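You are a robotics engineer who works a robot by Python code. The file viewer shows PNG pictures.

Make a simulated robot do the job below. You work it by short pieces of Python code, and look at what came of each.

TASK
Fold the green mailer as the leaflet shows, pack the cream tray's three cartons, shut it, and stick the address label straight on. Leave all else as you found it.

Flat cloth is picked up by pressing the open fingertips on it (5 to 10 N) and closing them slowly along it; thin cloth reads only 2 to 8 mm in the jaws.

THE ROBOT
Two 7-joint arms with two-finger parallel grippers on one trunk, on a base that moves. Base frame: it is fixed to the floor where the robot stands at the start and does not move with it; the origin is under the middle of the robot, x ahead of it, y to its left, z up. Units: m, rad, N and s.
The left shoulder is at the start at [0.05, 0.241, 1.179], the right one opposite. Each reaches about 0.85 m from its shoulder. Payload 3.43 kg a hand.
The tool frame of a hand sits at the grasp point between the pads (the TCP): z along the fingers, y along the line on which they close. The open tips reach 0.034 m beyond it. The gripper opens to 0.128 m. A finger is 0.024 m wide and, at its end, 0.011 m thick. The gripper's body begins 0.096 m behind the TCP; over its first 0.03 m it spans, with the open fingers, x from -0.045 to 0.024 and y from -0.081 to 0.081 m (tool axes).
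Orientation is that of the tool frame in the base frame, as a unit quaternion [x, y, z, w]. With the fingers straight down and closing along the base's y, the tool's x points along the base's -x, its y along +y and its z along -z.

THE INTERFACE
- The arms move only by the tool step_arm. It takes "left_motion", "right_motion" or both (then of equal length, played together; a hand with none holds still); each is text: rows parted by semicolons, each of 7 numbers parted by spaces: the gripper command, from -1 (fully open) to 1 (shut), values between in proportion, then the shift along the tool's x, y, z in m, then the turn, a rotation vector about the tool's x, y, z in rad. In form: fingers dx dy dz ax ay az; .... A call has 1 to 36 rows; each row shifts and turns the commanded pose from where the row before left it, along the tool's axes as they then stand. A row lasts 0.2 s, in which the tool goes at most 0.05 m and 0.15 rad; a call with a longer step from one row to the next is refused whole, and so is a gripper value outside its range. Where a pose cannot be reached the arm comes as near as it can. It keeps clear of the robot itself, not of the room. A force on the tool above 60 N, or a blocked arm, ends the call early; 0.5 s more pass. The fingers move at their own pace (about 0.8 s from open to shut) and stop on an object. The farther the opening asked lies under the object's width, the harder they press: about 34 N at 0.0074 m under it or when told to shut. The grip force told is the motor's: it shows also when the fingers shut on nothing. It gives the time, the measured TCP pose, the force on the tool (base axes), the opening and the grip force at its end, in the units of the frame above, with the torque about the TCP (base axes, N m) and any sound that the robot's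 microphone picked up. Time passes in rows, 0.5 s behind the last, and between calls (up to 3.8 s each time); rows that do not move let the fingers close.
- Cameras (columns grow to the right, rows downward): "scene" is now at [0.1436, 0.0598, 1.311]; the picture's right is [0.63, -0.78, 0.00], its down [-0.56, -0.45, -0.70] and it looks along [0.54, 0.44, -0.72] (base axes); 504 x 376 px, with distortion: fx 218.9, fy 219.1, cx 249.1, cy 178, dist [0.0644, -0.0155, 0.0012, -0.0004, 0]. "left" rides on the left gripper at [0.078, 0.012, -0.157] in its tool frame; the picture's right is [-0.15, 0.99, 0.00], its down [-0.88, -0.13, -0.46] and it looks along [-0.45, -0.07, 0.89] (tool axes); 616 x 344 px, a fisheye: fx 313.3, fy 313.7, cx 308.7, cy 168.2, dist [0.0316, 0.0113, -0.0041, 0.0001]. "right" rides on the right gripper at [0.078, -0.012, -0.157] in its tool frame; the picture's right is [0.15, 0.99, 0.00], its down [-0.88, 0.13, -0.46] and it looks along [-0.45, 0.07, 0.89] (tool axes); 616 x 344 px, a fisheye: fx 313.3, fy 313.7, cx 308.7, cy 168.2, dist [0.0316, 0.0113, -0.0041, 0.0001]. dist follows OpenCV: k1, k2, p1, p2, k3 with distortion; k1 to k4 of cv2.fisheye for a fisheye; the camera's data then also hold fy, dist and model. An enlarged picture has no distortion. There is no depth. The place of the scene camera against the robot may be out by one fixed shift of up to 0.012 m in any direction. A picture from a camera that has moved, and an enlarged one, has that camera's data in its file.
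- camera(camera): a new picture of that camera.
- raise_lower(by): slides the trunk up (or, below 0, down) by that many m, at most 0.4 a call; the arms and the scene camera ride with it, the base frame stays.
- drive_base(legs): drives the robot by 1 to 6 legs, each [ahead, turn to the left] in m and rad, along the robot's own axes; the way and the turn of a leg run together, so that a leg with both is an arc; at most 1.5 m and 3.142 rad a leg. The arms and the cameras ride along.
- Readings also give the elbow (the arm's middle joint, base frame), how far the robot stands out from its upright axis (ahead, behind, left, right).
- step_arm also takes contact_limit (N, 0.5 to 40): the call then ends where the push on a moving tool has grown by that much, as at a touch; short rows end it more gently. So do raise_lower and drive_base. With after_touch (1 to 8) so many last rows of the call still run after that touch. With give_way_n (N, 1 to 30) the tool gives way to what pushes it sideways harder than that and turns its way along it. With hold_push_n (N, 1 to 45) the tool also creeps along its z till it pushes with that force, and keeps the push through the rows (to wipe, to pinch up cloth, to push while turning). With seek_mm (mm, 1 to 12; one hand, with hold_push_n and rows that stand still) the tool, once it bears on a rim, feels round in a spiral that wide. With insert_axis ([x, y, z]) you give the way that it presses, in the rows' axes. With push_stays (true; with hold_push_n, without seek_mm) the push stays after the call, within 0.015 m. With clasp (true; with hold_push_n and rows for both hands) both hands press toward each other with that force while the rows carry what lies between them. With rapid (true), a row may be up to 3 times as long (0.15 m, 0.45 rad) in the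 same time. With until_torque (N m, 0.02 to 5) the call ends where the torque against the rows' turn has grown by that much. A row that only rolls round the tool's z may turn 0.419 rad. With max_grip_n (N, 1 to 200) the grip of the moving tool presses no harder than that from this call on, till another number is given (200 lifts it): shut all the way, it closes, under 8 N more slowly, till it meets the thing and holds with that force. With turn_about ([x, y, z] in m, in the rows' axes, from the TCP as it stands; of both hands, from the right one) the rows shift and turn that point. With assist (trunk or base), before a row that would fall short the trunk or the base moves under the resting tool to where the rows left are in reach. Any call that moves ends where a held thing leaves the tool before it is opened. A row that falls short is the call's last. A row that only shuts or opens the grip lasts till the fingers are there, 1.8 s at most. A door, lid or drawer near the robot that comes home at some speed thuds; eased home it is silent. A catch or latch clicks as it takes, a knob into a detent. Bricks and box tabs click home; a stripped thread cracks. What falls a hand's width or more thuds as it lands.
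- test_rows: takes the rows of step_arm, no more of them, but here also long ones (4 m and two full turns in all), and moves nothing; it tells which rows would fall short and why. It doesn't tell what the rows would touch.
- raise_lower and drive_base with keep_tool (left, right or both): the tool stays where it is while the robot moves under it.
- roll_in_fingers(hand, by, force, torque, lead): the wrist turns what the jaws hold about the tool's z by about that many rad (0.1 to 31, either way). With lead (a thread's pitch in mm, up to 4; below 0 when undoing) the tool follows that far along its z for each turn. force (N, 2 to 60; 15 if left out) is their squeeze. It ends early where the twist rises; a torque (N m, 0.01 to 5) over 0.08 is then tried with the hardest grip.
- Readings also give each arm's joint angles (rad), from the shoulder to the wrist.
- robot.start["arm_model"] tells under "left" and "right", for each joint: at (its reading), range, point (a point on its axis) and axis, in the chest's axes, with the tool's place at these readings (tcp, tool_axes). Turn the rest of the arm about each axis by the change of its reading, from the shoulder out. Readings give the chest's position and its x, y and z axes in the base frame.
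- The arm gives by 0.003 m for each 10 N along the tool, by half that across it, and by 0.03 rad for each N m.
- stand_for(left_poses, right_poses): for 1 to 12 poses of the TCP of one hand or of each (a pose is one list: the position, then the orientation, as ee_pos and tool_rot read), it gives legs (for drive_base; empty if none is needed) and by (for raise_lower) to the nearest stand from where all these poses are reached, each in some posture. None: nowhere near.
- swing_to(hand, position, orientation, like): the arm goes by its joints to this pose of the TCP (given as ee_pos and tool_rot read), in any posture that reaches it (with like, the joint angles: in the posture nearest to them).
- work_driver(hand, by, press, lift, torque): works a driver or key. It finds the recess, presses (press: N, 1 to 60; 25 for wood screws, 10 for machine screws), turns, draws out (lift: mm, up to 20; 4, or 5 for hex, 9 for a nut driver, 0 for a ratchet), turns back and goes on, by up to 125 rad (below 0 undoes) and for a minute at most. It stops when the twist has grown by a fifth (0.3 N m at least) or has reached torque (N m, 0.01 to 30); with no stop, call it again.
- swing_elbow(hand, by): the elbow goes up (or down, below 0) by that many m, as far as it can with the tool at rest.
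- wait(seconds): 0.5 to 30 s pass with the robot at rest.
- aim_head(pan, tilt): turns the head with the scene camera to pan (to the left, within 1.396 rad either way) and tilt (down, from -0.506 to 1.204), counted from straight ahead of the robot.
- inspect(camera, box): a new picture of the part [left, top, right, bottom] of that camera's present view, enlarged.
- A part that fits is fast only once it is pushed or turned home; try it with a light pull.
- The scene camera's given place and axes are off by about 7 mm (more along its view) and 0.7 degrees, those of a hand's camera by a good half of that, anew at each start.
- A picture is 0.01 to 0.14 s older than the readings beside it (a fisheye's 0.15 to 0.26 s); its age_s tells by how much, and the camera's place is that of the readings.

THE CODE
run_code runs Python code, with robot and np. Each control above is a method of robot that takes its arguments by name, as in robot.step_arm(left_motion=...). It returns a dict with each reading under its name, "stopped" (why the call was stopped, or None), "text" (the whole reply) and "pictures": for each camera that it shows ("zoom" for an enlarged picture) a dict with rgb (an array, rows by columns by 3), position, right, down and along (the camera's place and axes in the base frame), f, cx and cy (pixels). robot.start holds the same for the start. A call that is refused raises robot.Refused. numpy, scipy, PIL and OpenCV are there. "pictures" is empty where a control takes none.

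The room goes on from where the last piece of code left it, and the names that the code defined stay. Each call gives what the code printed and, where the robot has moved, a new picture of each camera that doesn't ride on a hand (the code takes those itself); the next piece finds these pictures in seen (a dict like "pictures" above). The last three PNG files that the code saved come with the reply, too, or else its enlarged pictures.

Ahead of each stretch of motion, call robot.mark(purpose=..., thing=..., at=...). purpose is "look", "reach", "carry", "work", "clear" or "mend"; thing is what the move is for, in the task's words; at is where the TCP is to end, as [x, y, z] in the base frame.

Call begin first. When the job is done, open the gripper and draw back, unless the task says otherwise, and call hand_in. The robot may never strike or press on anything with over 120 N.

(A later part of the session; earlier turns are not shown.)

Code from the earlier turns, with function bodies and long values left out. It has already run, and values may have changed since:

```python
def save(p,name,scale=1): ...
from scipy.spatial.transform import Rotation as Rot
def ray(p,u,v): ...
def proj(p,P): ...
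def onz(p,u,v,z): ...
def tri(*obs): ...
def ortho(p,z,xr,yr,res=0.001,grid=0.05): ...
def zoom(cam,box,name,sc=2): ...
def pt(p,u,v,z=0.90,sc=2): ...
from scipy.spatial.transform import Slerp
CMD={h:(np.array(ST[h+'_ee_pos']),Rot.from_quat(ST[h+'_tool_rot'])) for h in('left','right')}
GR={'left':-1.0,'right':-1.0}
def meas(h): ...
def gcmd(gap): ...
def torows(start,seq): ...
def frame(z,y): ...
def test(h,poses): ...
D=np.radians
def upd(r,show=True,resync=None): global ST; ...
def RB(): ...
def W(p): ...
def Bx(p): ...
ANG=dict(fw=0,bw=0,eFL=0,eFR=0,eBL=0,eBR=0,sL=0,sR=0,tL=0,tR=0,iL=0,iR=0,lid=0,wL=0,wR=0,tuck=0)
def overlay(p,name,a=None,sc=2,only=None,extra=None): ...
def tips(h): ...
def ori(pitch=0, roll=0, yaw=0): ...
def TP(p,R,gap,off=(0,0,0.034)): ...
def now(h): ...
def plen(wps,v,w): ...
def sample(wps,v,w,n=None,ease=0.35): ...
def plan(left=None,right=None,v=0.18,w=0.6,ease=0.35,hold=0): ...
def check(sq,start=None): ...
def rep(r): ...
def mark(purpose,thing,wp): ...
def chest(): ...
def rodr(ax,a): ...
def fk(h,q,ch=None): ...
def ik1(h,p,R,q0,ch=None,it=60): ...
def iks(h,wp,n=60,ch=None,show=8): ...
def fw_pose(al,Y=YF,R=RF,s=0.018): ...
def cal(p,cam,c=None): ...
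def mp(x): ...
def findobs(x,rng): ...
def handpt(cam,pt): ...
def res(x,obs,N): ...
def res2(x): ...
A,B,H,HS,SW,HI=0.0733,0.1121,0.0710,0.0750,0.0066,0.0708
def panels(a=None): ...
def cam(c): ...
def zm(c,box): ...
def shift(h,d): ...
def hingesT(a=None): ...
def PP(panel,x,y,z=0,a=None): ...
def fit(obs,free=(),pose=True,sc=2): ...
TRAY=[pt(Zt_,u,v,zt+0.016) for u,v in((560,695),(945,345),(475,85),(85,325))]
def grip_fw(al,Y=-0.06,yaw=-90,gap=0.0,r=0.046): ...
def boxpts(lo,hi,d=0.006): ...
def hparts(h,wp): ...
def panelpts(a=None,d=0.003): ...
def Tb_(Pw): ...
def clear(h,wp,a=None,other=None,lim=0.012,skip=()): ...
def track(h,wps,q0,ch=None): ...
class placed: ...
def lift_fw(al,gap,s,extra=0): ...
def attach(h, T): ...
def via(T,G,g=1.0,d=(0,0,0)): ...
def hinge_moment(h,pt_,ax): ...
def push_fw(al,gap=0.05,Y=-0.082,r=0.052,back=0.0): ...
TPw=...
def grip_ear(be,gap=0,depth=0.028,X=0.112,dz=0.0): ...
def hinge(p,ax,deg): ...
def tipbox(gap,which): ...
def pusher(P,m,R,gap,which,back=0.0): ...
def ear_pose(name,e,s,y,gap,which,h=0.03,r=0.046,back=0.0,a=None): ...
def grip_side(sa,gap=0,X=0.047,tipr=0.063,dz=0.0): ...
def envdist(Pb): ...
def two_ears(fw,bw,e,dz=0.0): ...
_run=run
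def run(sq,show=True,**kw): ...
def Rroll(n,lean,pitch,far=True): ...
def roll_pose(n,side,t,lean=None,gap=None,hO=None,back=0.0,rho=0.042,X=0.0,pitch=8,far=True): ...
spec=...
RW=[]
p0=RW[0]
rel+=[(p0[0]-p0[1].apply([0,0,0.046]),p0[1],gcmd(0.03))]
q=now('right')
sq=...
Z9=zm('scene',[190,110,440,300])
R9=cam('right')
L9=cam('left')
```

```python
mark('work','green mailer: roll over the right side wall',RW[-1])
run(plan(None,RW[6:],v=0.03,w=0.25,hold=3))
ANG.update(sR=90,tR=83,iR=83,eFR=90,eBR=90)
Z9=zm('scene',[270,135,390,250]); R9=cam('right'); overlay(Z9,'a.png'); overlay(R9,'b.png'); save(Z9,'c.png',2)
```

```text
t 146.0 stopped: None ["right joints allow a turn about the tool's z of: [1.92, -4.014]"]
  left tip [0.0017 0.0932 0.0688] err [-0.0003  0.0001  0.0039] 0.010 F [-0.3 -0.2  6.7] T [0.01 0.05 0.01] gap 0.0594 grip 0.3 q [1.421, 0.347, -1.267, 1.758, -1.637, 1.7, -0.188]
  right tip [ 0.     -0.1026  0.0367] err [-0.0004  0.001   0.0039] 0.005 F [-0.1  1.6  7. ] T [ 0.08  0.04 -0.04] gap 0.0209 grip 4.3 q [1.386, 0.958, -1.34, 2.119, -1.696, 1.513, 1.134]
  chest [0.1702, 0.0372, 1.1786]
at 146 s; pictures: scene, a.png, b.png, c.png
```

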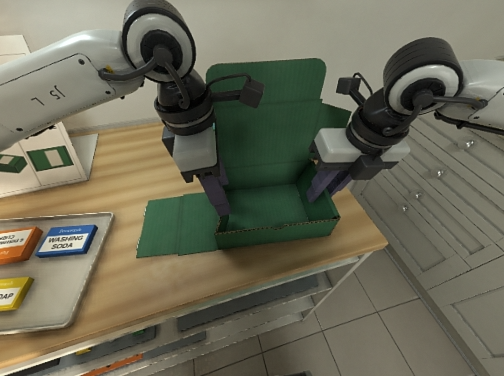

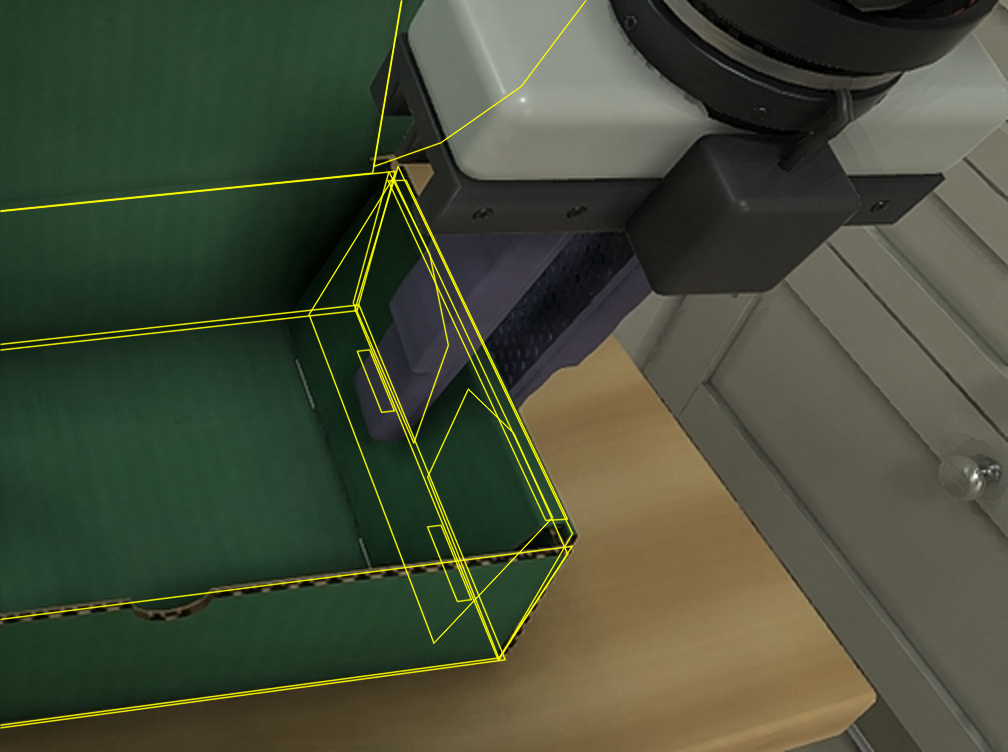

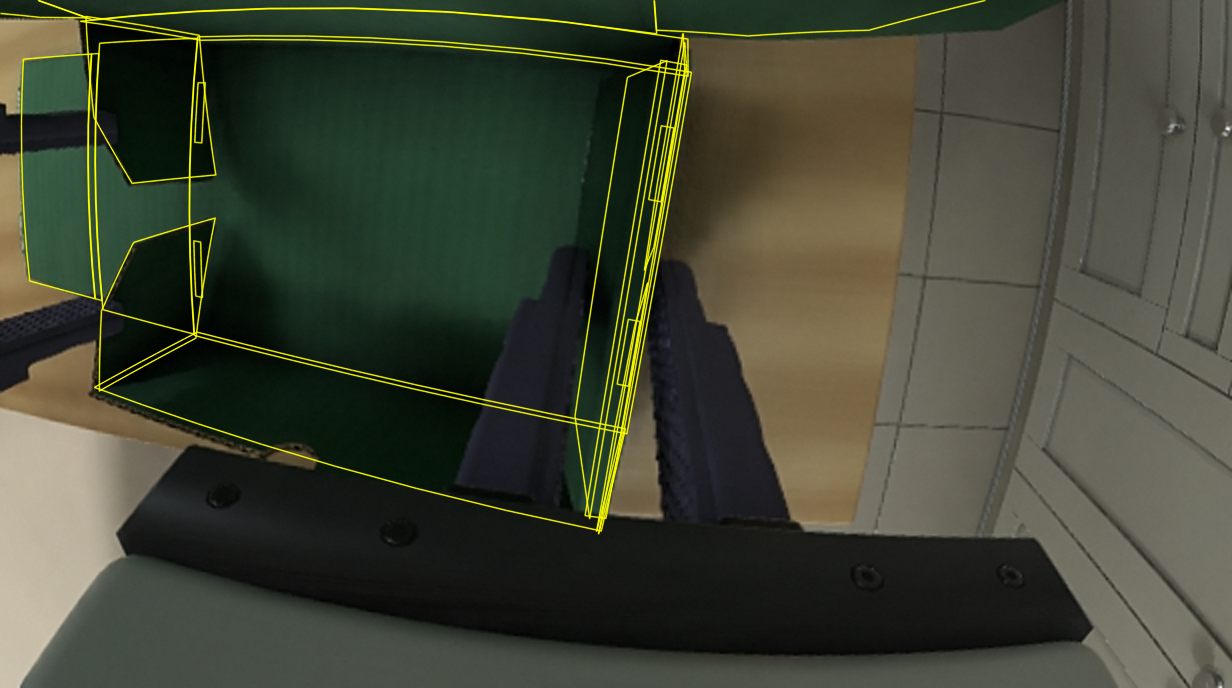

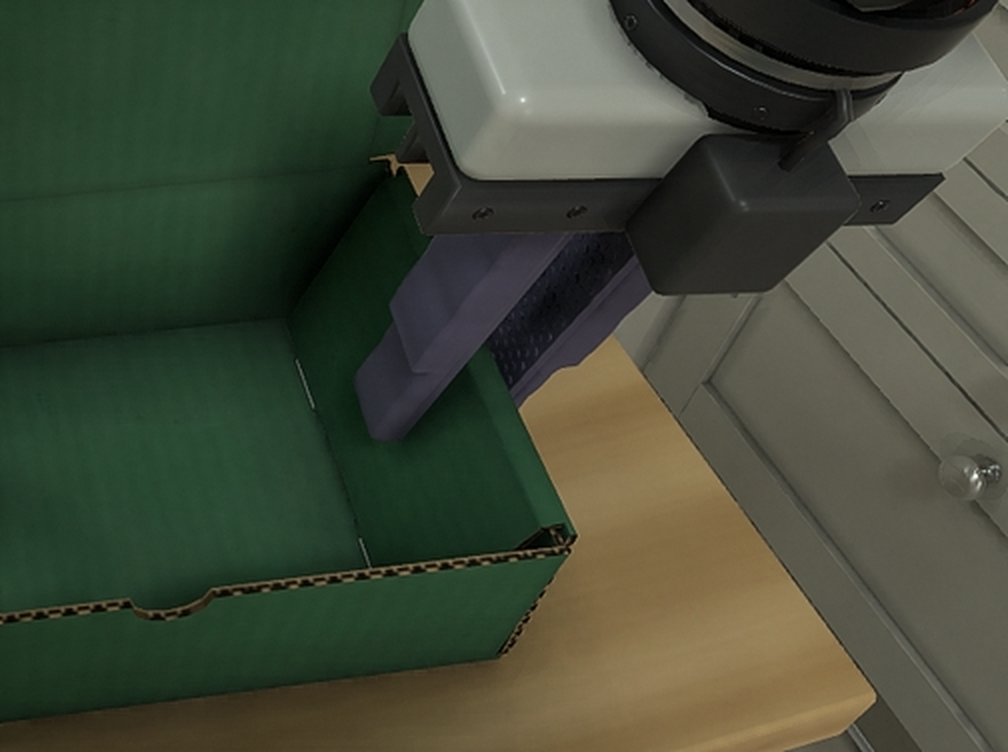

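```python
def side_sq(n,gap,Z,lean,cmdgap=None,X=0.0,pitch=8,far=True,yO=0.0):
    s=1 if n=='L' else -1; R=Rroll(n,lean,pitch,far); sgO=1 if (s<0)==far else -1
    q=TP([X,s*(B+0.0015+yO),Z],R,gap,(0,sgO*gap/2,0.034)); return (q[0],q[1],gcmd(gap if cmdgap is None else cmdgap))
rows=[side_sq('R',0.0205,0.0365,6,0.020),side_sq('R',0.020,0.038,5,0.0165),side_sq('R',0.0175,0.0385,4,0.0165),side_sq('R',0.0165,0.039,3,0.013),side_sq('R',0.014,0.039,2,0.013),side_sq('R',0.013,0.039,1,0.0095),side_sq('R',0.011,0.039,0.3,0.0095),side_sq('R',0.0098,0.0385,0,0.006)]
rows+=[rows[-1]]*3
mark('work','green mailer: lock the right tabs',rows[-1]); r=_run({'right':rows})
ANG.update(tR=88,iR=92)
Z9=zm('scene',[270,135,390,250]); save(Z9,'a.png',2); zoom('right',[250,10,380,280],'b.png');
```

```text
t 148.3 stopped: None ["right joints allow a turn about the tool's z of: [1.745, -4.189]"]
  left tip [0.002  0.0927 0.069 ] err [-0.     -0.0004  0.0041] 0.009 F [-1.  -2.5  6.9] T [-0.02  0.08  0.03] gap 0.059 grip 0.1 q [1.421, 0.347, -1.267, 1.758, -1.637, 1.698, -0.188]
  right tip [-0.0005 -0.1054  0.0387] err [-0.0007  0.0025  0.0001] 0.024 F [1.5 5.  1.3] T [ 0.55  0.13 -0.23] gap 0.019 grip 28.2 q [1.426, 0.878, -1.372, 2.112, -1.733, 1.623, 1.213]
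  chest [0.1706, 0.0373, 1.1786]
at 148 s; pictures: scene, a.png, b.png
```

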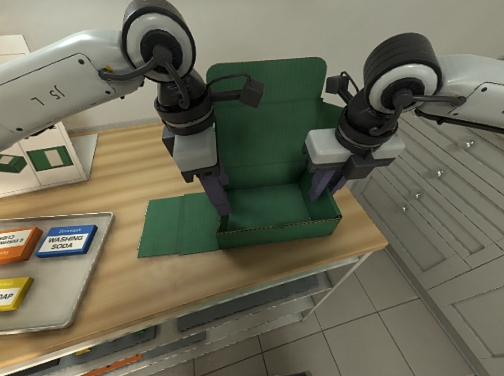

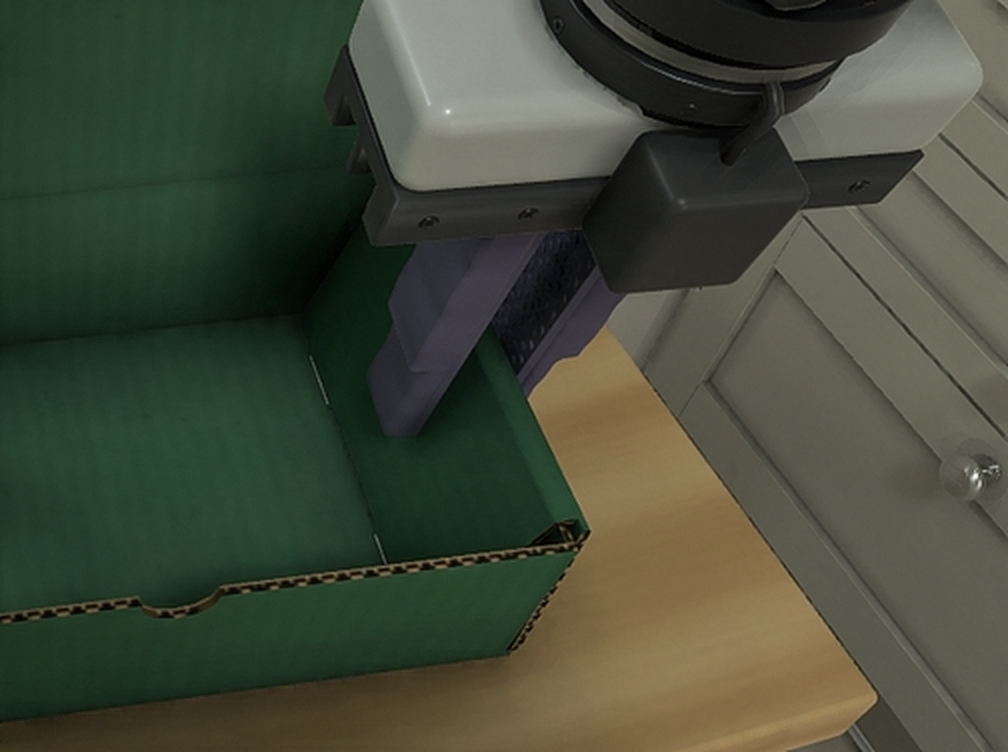

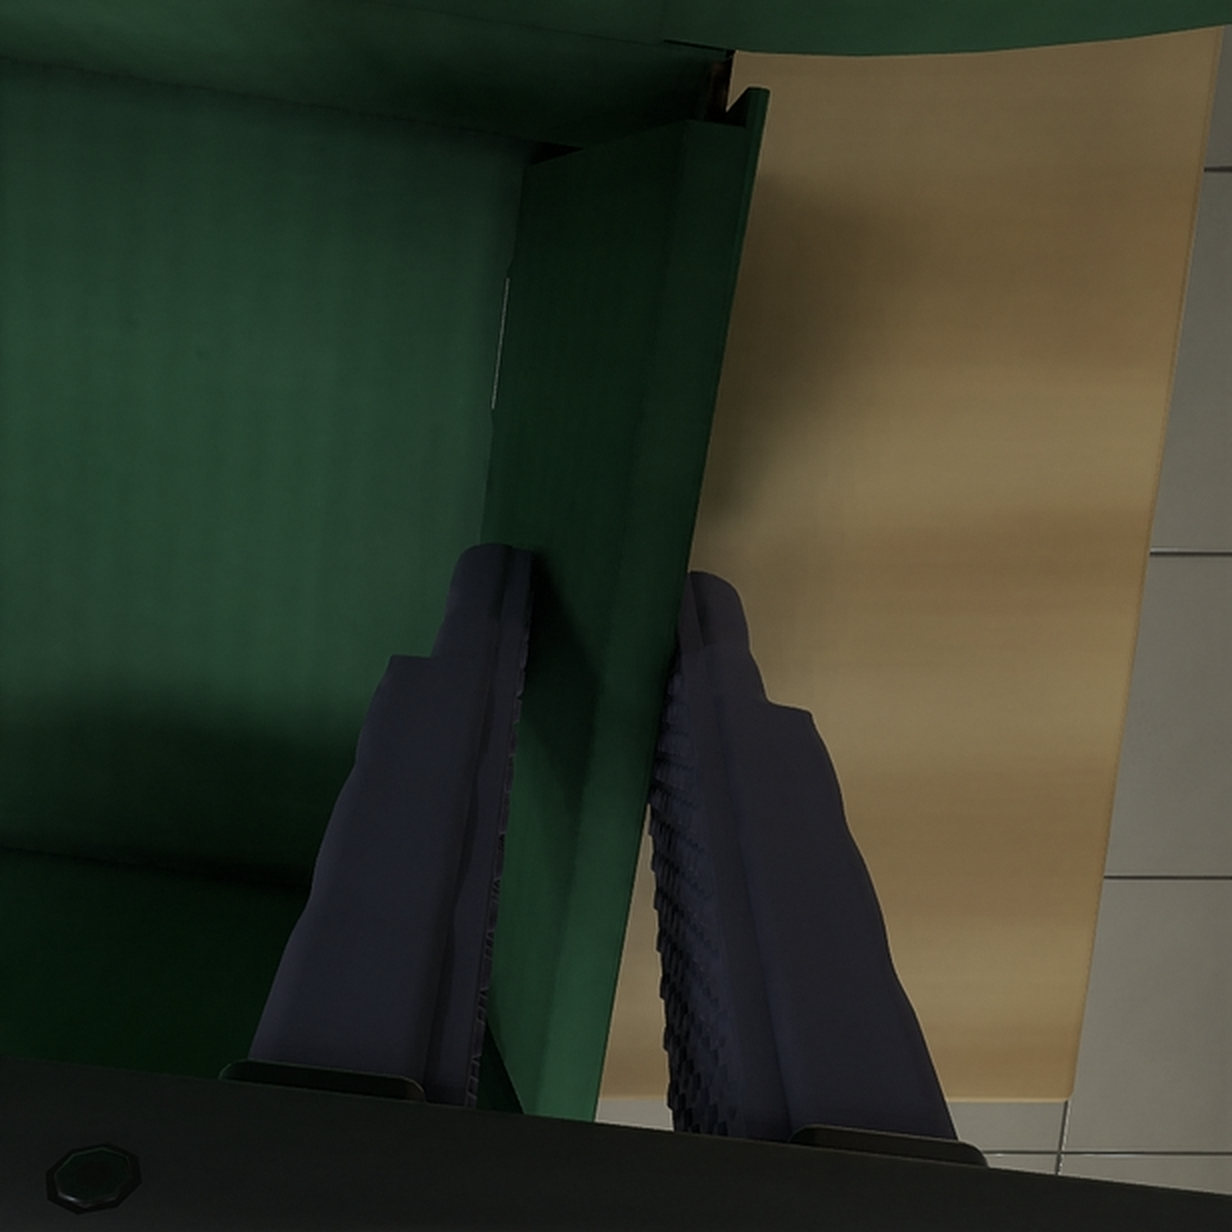

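```python
Ya=0.002
rows=[side_sq('R',0.020,0.0385,0,0.0235,yO=Ya),side_sq('R',0.0235,0.0385,0,0.0235,yO=Ya),side_sq('R',0.0235,0.037,0,0.027,yO=Ya),side_sq('R',0.026,0.032,-0.4,0.0305,yO=Ya),side_sq('R',0.029,0.025,-0.8,0.034,yO=Ya),side_sq('R',0.032,0.018,-1.2,0.034,yO=Ya),side_sq('R',0.034,0.0135,-1.5,0.034,yO=Ya+0.001)]
rows+=[rows[-1]]*2
mark('mend','green mailer: lock the right tabs',rows[-1]); r=_run({'right':rows})
Z9=zm('scene',[190,110,440,300]); R9=cam('right'); overlay(Z9,'a.png',dict(tR=90,iR=68)); save(zm('scene',[270,135,390,250]),'b.png',2); zoom('right',[250,10,380,280],'c.png');
```

```text
t 150.5 stopped: None ["right joints allow a turn about the tool's z of: [1.745, -4.189]"]
  left tip [0.002  0.0932 0.069 ] err [ 0.     -0.      0.0041] 0.008 F [-1.1  0.   6.9] T [0.03 0.03 0.02] gap 0.0598 grip 0.1 q [1.422, 0.347, -1.267, 1.758, -1.637, 1.7, -0.188]
  right tip [-0.0013 -0.0991  0.0126] err [-0.0016  0.0004 -0.0005] 0.007 F [-0.1 -0.1  2.1] T [0.06 0.06 0.  ] gap 0.0341 grip 0.8 q [1.391, 0.822, -1.421, 2.1, -1.813, 1.627, 1.255]
  chest [0.1706, 0.037, 1.1786]
at 151 s; pictures: scene, a.png, b.png, c.png
```

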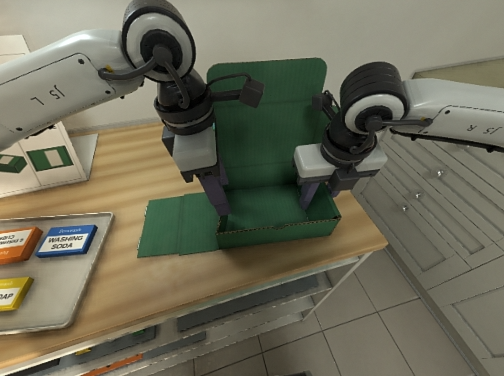

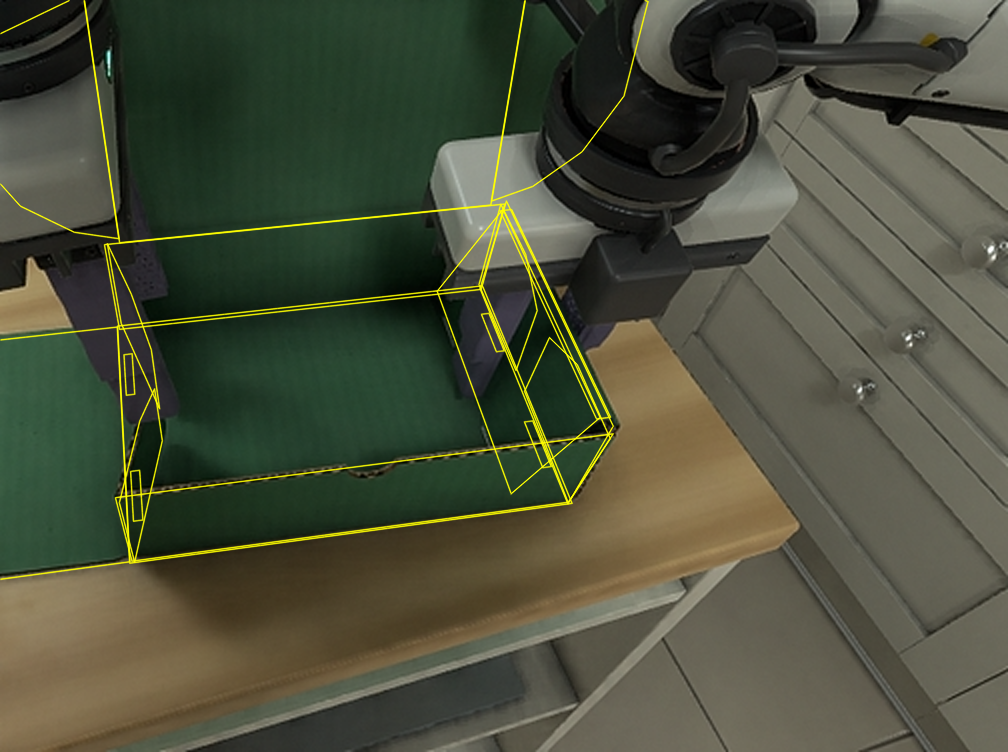

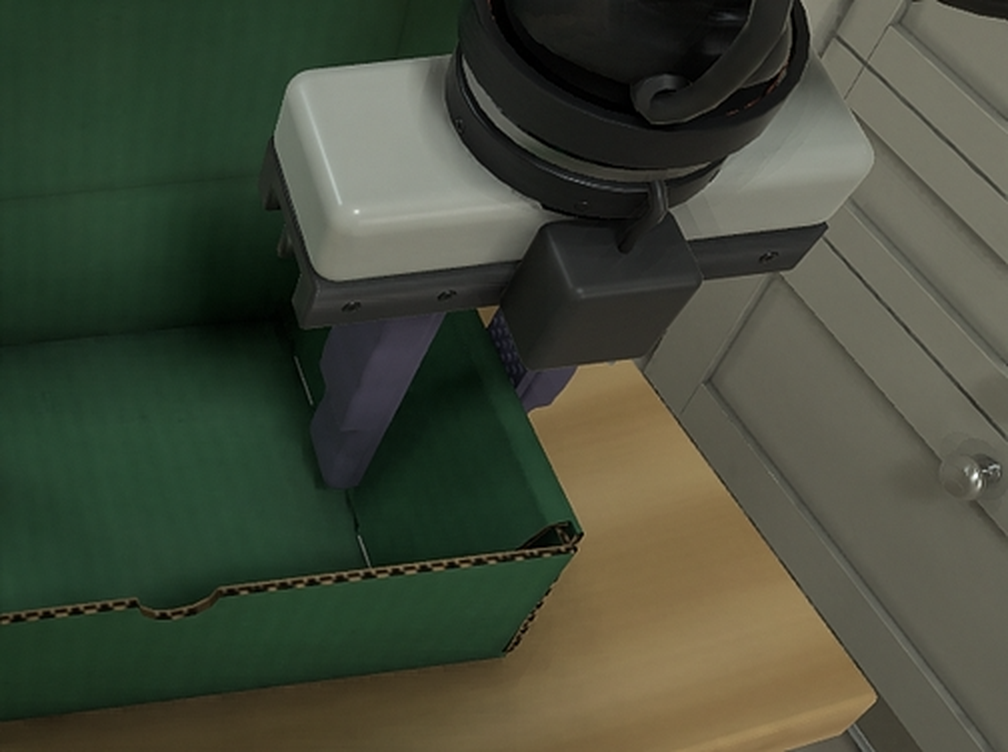

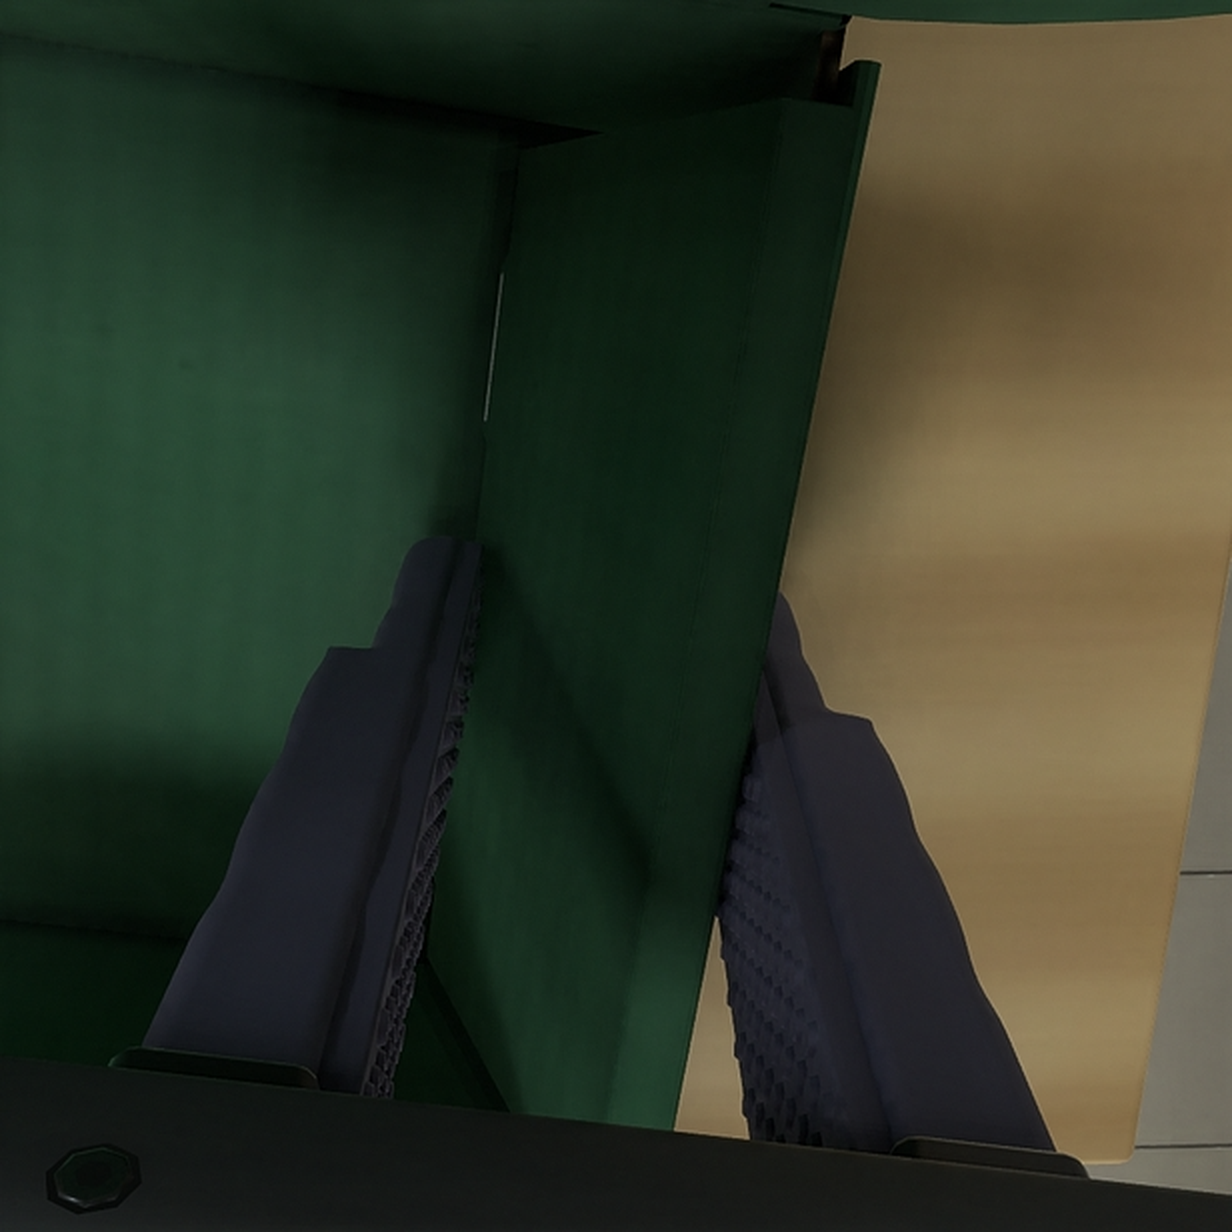

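```python
gs=[0.0305,0.027,0.0235,0.020,0.0165,0.013,0.0095,0.006]; prev=0.034; rows=[]
for i,g in enumerate(gs+[0.006]):
    f=i/len(gs); rows.append(side_sq('R',max(prev,0.0095),0.014+0.0008*f,-1.3+2.0*min(1,f*1.4),g,yO=0.0022-0.0012*f)); prev=g
rows+=[rows[-1]]*2
mark('work','green mailer: lock the right tabs',rows[-1]); r=_run({'right':rows})
save(zm('scene',[270,135,390,250]),'b.png',2); zoom('right',[250,10,380,280],'c.png');
```

```text
t 152.8 stopped: None ["right joints allow a turn about the tool's z of: [1.745, -4.189]"]
  left tip [0.0024 0.0935 0.0691] err [0.0003 0.0003 0.0042] 0.009 F [-0.2 -1.6  7.8] T [-0.01  0.03  0.02] gap 0.0598 grip 0.0 q [1.422, 0.347, -1.267, 1.758, -1.639, 1.7, -0.188]
  right tip [-0.0008 -0.1074  0.0158] err [-0.0008  0.0025  0.001 ] 0.004 F [-0.3  4.7  2.9] T [-0.18  0.05 -0.05] gap 0.0093 grip 14.0 q [1.381, 0.881, -1.398, 2.108, -1.787, 1.592, 1.206]
  chest [0.1704, 0.0375, 1.1786]
at 153 s; pictures: scene, b.png, c.png
```

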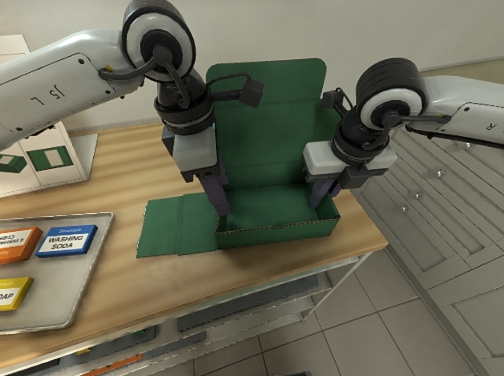

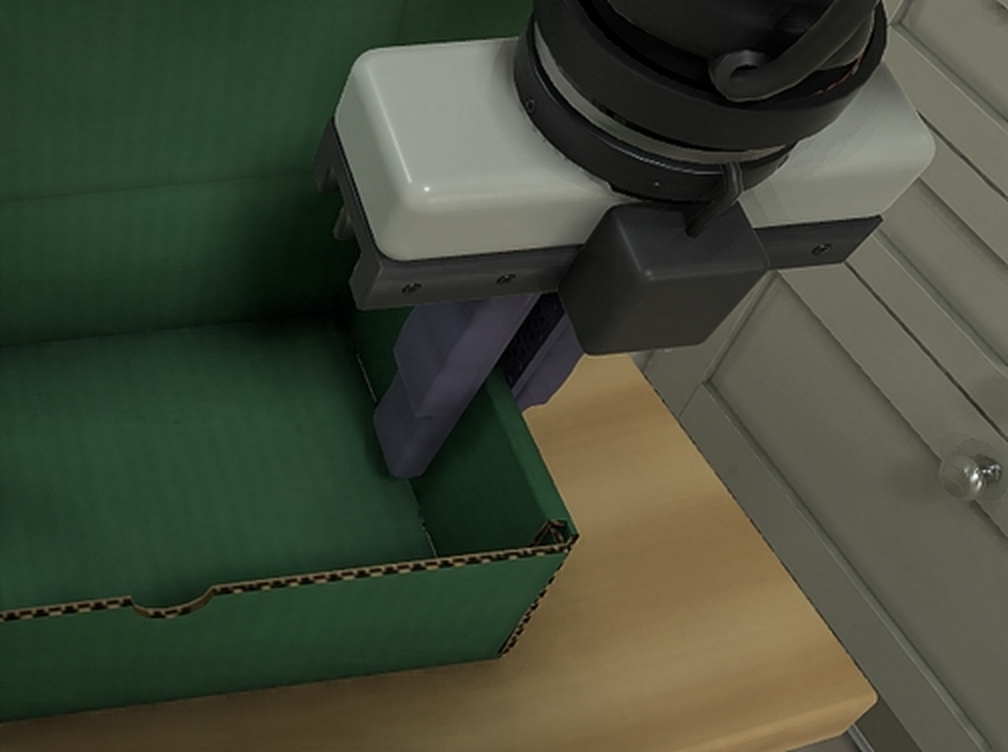

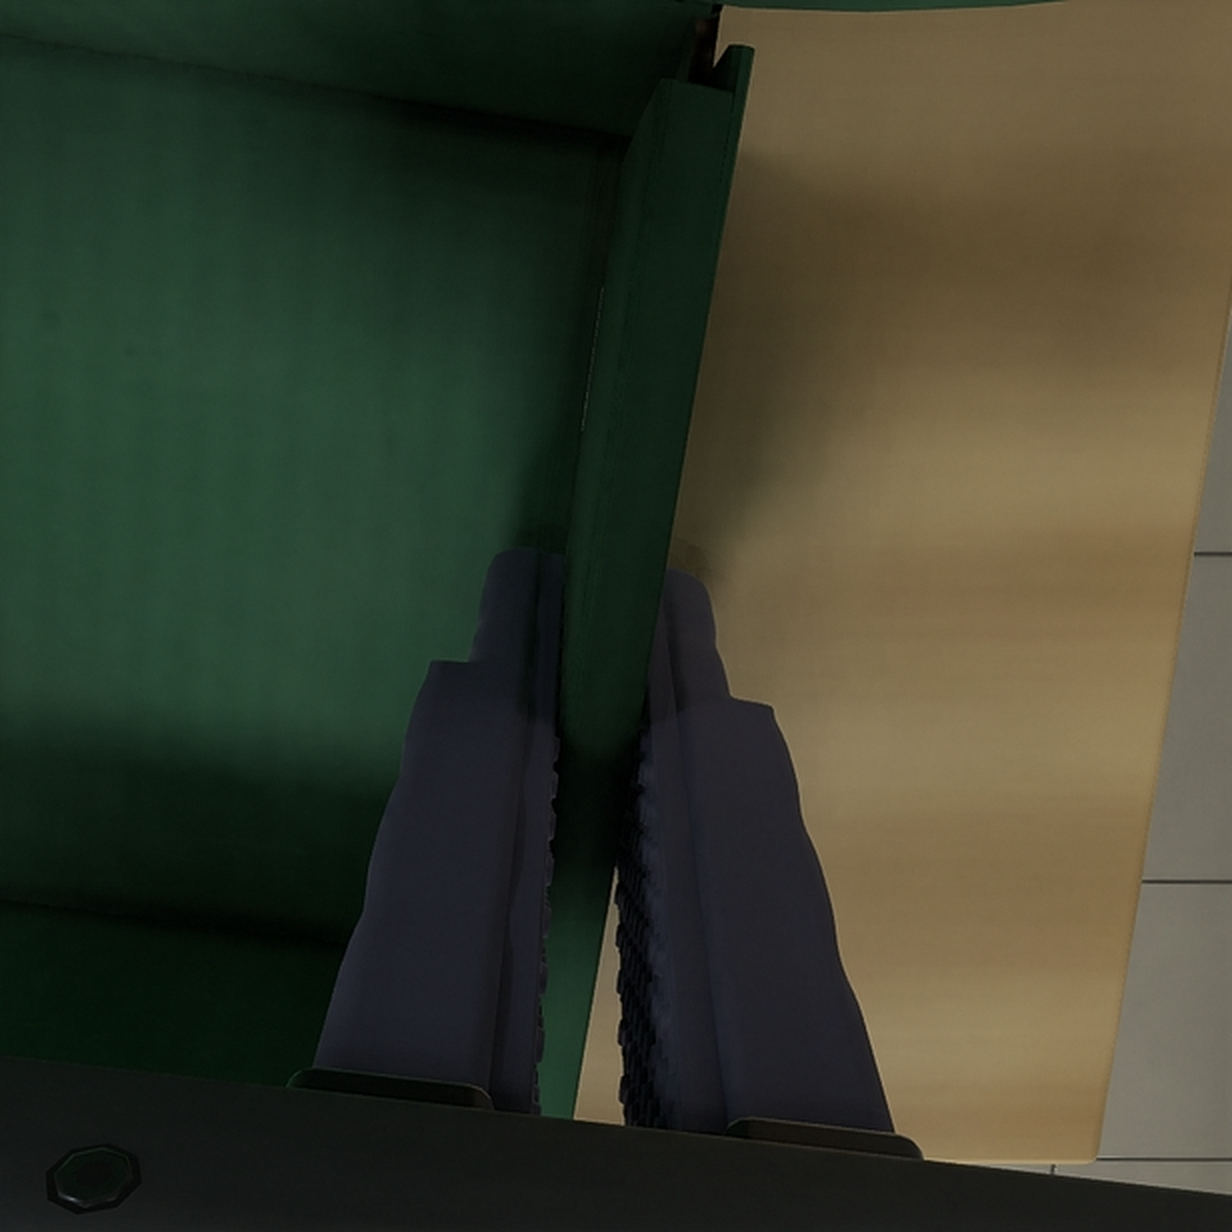

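```python
print([k for k in r if k not in robot.start]); print(r['text'][-400:])
rows=[shift('right',[0,0.002*min(1,i/2),-0.0015*i]) for i in range(1,8)]; rows+=[rows[-1]]*2
mark('work','green mailer: lock the right tabs',rows[-1]); r=_run({'right':rows})
print([k for k in r if k not in robot.start])
save(zm('scene',[270,135,390,250]),'b.png',2); zoom('right',[250,10,380,280],'c.png');
```

```text
['left_mean force', 'right_mean force', "right joints allow a turn about the tool's z of"]
206]
right_elbow: [0.5578, -0.3328, 1.1427]
right joints allow a turn about the tool's z of: [1.745, -4.189]
trunk travel left (down, up): [-0.352, 0.049]
robot x, y, heading: [0.1737, 0.0384, 0.295]
stands out: [0.49, 0.28, 0.39, 0.53]
chest position: [0.1704, 0.0375, 1.1786]
chest axes: [[0.9564, 0.2922, 0.0007], [-0.2922, 0.9564, -0.0005], [-0.0008, 0.0003, 1.0]]
head pan, tilt: [-0.122, 0.848]
t 154.7 stopped: None ["right joints allow a turn about the tool's z of: [1.745, -4.189]", 'heard: click, click']
  left tip [0.0023 0.0936 0.0691] err [0.0001 0.0004 0.0042] 0.008 F [1.4 0.1 7.5] T [0.04 0.02 0.01] gap 0.0598 grip 0.0 q [1.422, 0.349, -1.267, 1.758, -1.641, 1.7, -0.188]
  right tip [ 0.0018 -0.107   0.0111] err [0.0015 0.0011 0.0067] 0.012 F [-0.4 -1.7 16.4] T [-0.27  0.01 -0.05] gap 0.0092 grip 13.6 q [1.37, 0.878, -1.405, 2.11, -1.81, 1.587, 1.211]
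  chest [0.1707, 0.0381, 1.1785]
['left_mean force', 'right_mean force', "right joints allow a turn about the tool's z of", 'heard']
at 155 s; pictures: scene, b.png, c.png
```

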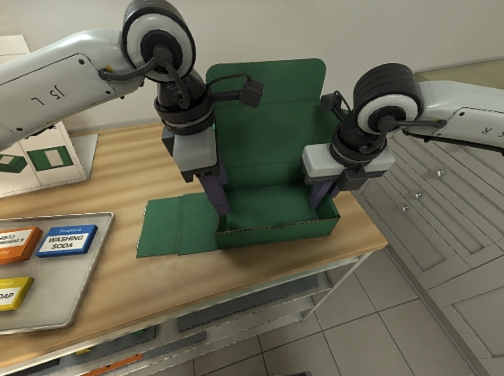

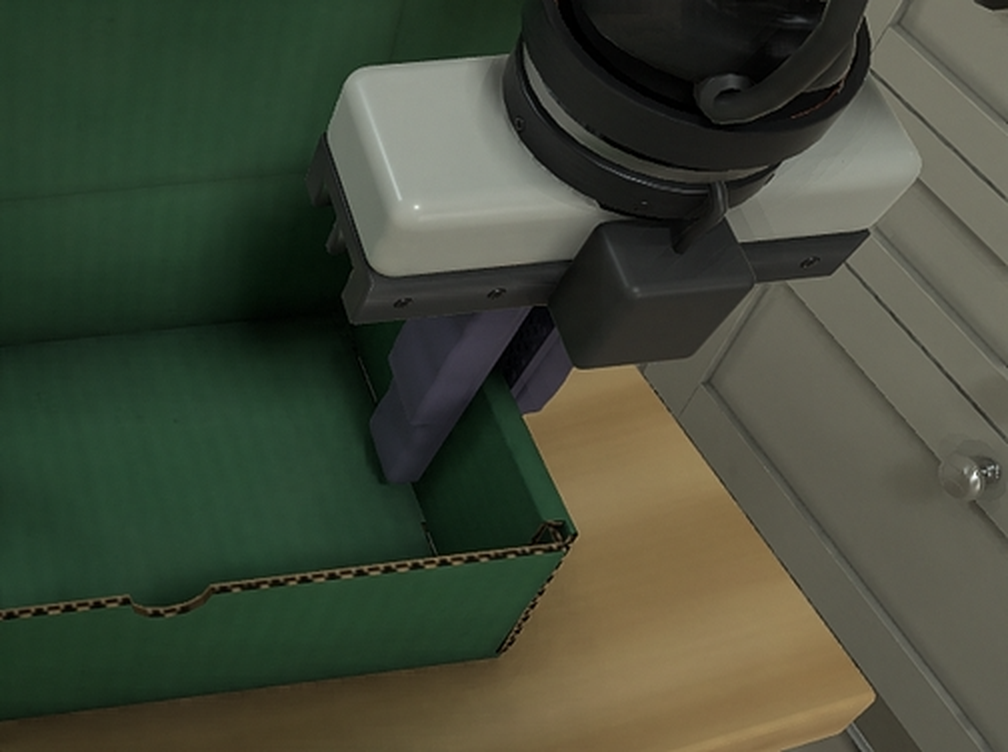

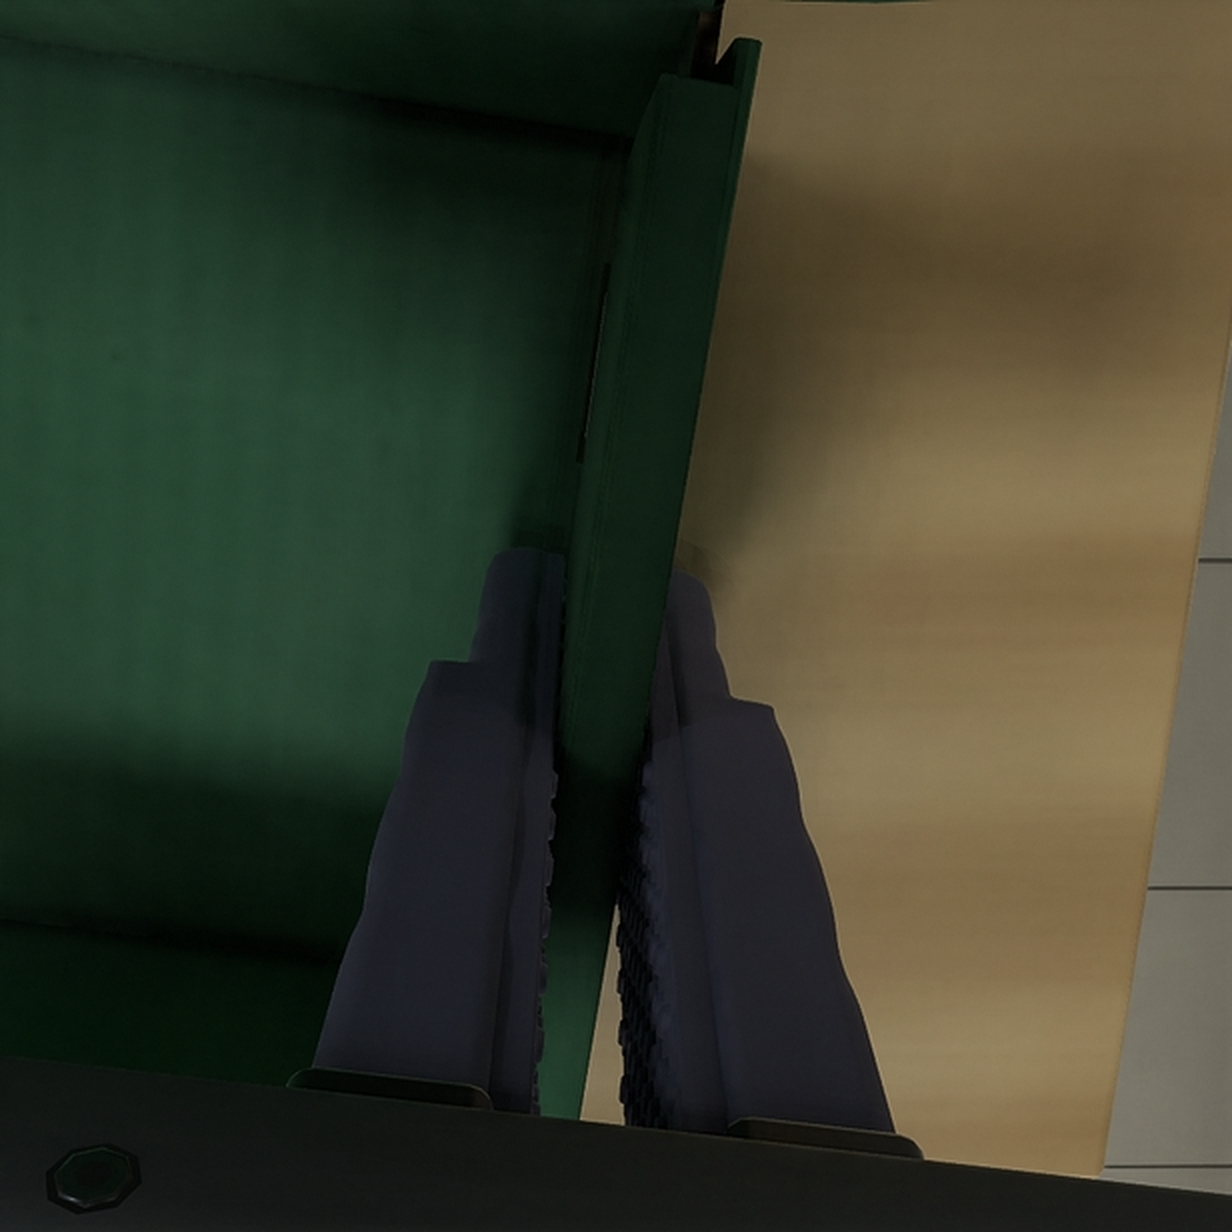

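```python
ANG.update(sR=90,tR=90,iR=90,eFR=90,eBR=90,eFL=72,eBL=73,lid=-4)
pR,RR=meas('right'); GRw=(pR+[0,0,-0.0005],RR,gcmd(0.002))
def tilt(wp,phi):
    c=W([0,-0.1136,-0.003]); Q=Rot.from_rotvec(RB().apply([1,0,0])*D(phi)); return (c+Q.apply(wp[0]-c),Q*wp[1],wp[2])
def envclear(h,wp,lim=0.015): return ['%s-%s %.0f'%(k,n,d*1000) for k,v in hparts(h,wp).items() for n,d in envdist(v).items() if d<lim]
kw=dict(far=False,pitch=0)
specL=[(15,dict(side=0,t=0,lean=84,gap=.012,rho=-.014,back=.008)),(15,dict(side=14,t=3,lean=82,gap=.012,rho=-.016)),(14,dict(side=30,t=0,lean=78,gap=.016,rho=-.018)),(11,dict(side=46,t=2,lean=72,gap=.024,rho=-.008)),
       (7,dict(side=60,t=10,lean=66,gap=.036,rho=.015)),(3.5,dict(side=72,t=30,lean=62,gap=.05,rho=.034)),(1,dict(side=82,t=58,hO=.058,rho=.041)),(0,dict(side=88,t=88,hO=.054)),
       (0,dict(side=89,t=112,hO=.047,rho=.045)),(0,dict(side=89.5,t=133,hO=.036,rho=.052)),(0,dict(side=90,t=148,hO=.022,rho=.059))]
LW=[];RWt=[]
for phi,k in specL:
    q,a,lean,gap=roll_pose('L',**k,**kw); LW.append(tilt(q,phi)); RWt.append(tilt(GRw,phi))
    print(k['side'],k['t'],round(lean),round(gap,3),[c for c in clear('left',q,a,other=GRw,lim=0.006) if not any(s in c for s in('table','tray','carton','leaf'))],envclear('left',LW[-1]))
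q0=roll_pose('L',**specL[0][1],**kw)[0]; preL=tilt((q0[0]-q0[1].apply([0,0,0.1])+RB().apply([0,0,-0.012]),q0[1],q0[2]),15); print(Bx(preL[0]+preL[1].apply([0,0,.034])),envclear('left',preL))
Sx=Slerp([0,1],Rot.concatenate([CMD['left'][1],preL[1]]))
Lw=[shift('left',[0,0.012,0.035]),TPw([0,0.19,0.15],Sx(0.3),0.04),TPw([0,0.285,0.13],Sx(0.75),0.02),preL]
print(check(plan(Lw+LW)))
```

```text
0 0 84 0.012 ['f--iL 1'] ['body-tray 5', 'body-cartons 0']
14 3 82 0.012 ['f--sL 2', 'f--tL 3', 'f--iL 0'] []
30 0 78 0.016 ['f--sL 1', 'f--tL 4', 'f--iL 5'] []
46 2 72 0.024 ['f--sL 1', 'f--tL 1', 'f--iL 3'] []
60 10 66 0.036 ['f--iL 1'] []
72 30 62 0.05 ['f--iL 2'] []
82 58 59 0.056 ['f+-eFL 1', 'f+-eBL 1', 'f+-sL 2', 'f--iL 2'] []
88 88 35 0.052 ['f+-eFL 2', 'f+-eBL 1', 'f+-sL 2', 'f--iL 2'] []
89 112 22 0.049 ['f+-eFL 3', 'f+-eBL 2', 'f+-sL 2', 'f--iL 2'] []
89.5 133 12 0.046 ['f+-eFL 2', 'f+-eBL 2', 'f+-sL 2', 'f--iL 2'] []
90 148 10 0.04 ['f+-eFL 1', 'f+-eBL 1', 'f+-sL 2', 'f--iL 3'] []
[0.     0.273  0.0741] ['body-cartons 11']
every row is in reach
at 155 s; pictures: scene
```

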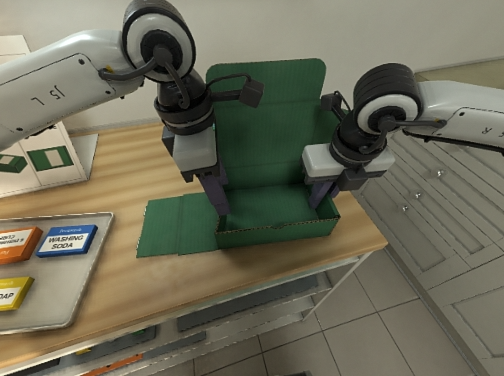

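```python
import inspect
np.set_printoptions(precision=4,suppress=True,linewidth=160)
S=cam('scene'); overlay(S,'s.png',a={'eFL':106,'eBL':106})
Lc=cam('left'); save(Lc,'l.png',2); Rc=cam('right'); save(Rc,'r.png',2)
def desc(wp):
    R=RB().inv()*wp[1]
    return 'tip %s z %s y %s gap %.4f'%(Bx(wp[0]+wp[1].apply([0,0,.034])),R.apply([0,0,1]),R.apply([0,1,0]),(1-wp[2])*0.064)
print('now L',desc(now('left'))); print('now R',desc(now('right')))
for n in ['Lw','preL','LW','GRw','RWt']:
    v=globals()[n]; print(n)
    if isinstance(v,list):
        for x in v: print('  ',desc(x))
    else: print('  ',desc(v))
print([Bx(np.r_[t[:2],0.897]) for t in TRAY])
```

```text
now L tip [0.002  0.0935 0.0648] z [-0.     -0.1392 -0.9903] y [-1.  0. -0.] gap 0.0600
now R tip [-0.     -0.1079  0.0044] z [ 0.1392  0.0122 -0.9902] y [ 0.0017 -0.9999 -0.0121] gap 0.0060
Lw
   tip [0.002  0.1055 0.0998] z [-0.     -0.1392 -0.9903] y [-1.  0. -0.] gap 0.0600
   tip [0.   0.19 0.15] z [ 0.1852 -0.4155 -0.8906] y [-0.883   0.3274 -0.3363] gap 0.0400
   tip [-0.     0.285  0.13 ] z [ 0.1642 -0.8097 -0.5634] y [-0.3607  0.4823 -0.7983] gap 0.0200
   tip [0.     0.273  0.0741] z [ 0.     -0.9336 -0.3584] y [-0.      0.3584 -0.9336] gap 0.0120
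preL
   tip [0.     0.273  0.0741] z [ 0.     -0.9336 -0.3584] y [-0.      0.3584 -0.9336] gap 0.0120
LW
   tip [-0.      0.1766  0.0499] z [ 0.     -0.9336 -0.3584] y [-0.      0.3584 -0.9336] gap 0.0120
   tip [-0.      0.1689  0.0724] z [-0.     -0.9205 -0.3907] y [ 0.      0.3907 -0.9205] gap 0.0120
   tip [0.     0.1603 0.0809] z [-0.     -0.8988 -0.4384] y [ 0.      0.4384 -0.8988] gap 0.0160
   tip [-0.      0.1605  0.0852] z [-0.     -0.8746 -0.4848] y [-0.      0.4848 -0.8746] gap 0.0240
   tip [0.     0.1609 0.0949] z [-0.     -0.8572 -0.515 ] y [ 0.      0.515  -0.8572] gap 0.0360
   tip [0.     0.1388 0.0991] z [ 0.     -0.8526 -0.5225] y [-0.      0.5225 -0.8526] gap 0.0500
   tip [-0.      0.106   0.0835] z [-0.     -0.8503 -0.5264] y [ 0.      0.5264 -0.8503] gap 0.0556
   tip [0.     0.094  0.0675] z [-0.     -0.5737 -0.8191] y [-0.      0.8191 -0.5737] gap 0.0524
   tip [0.     0.0915 0.0546] z [ 0.     -0.3702 -0.9289] y [ 0.      0.9289 -0.3702] gap 0.0494
   tip [-0.      0.0916  0.0392] z [-0.     -0.2051 -0.9787] y [-0.      0.9787 -0.2051] gap 0.0457
   tip [0.     0.0938 0.0239] z [ 0.     -0.169  -0.9856] y [ 0.      0.9856 -0.169 ] gap 0.0402
GRw
   tip [ 0.0018 -0.107   0.0106] z [ 0.1482  0.0057 -0.9889] y [-0.0019 -1.     -0.006 ] gap 0.0020
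RWt
   tip [ 0.0018 -0.1107  0.0118] z [ 0.1482  0.2614 -0.9538] y [-0.0019 -0.9644 -0.2646] gap 0.0020
   tip [ 0.0018 -0.1107  0.0118] z [ 0.1482  0.2614 -0.9538] y [-0.0019 -0.9644 -0.2646] gap 0.0020
   tip [ 0.0018 -0.1105  0.0118] z [ 0.1482  0.2447 -0.9582] y [-0.0019 -0.9688 -0.2477] gap 0.0020
   tip [ 0.0018 -0.1097  0.0116] z [ 0.1482  0.1943 -0.9697] y [-0.0019 -0.9805 -0.1967] gap 0.0020
   tip [ 0.0018 -0.1087  0.0113] z [ 0.1482  0.1261 -0.9809] y [-0.0019 -0.9918 -0.1278] gap 0.0020
   tip [ 0.0018 -0.1078  0.011 ] z [ 0.1482  0.066  -0.9868] y [-0.0019 -0.9977 -0.067 ] gap 0.0020
   tip [ 0.0018 -0.1072  0.0107] z [ 0.1482  0.0229 -0.9887] y [-0.0019 -0.9997 -0.0235] gap 0.0020
   tip [ 0.0018 -0.107   0.0106] z [ 0.1482  0.0057 -0.9889] y [-0.0019 -1.     -0.006 ] gap 0.0020
   tip [ 0.0018 -0.107   0.0106] z [ 0.1482  0.0057 -0.9889] y [-0.0019 -1.     -0.006 ] gap 0.0020
   tip [ 0.0018 -0.107   0.0106] z [ 0.1482  0.0057 -0.9889] y [-0.0019 -1.     -0.006 ] gap 0.0020
   tip [ 0.0018 -0.107   0.0106] z [ 0.1482  0.0057 -0.9889] y [-0.0019 -1.     -0.006 ] gap 0.0020
[array([-0.158 ,  0.339 ,  0.0142]), array([0.0375, 0.3266, 0.0142]), array([0.0515, 0.562 , 0.0142]), array([-0.1426,  0.5734,  0.0142])]
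at 155 s; pictures: s.png, l.png, r.png
```

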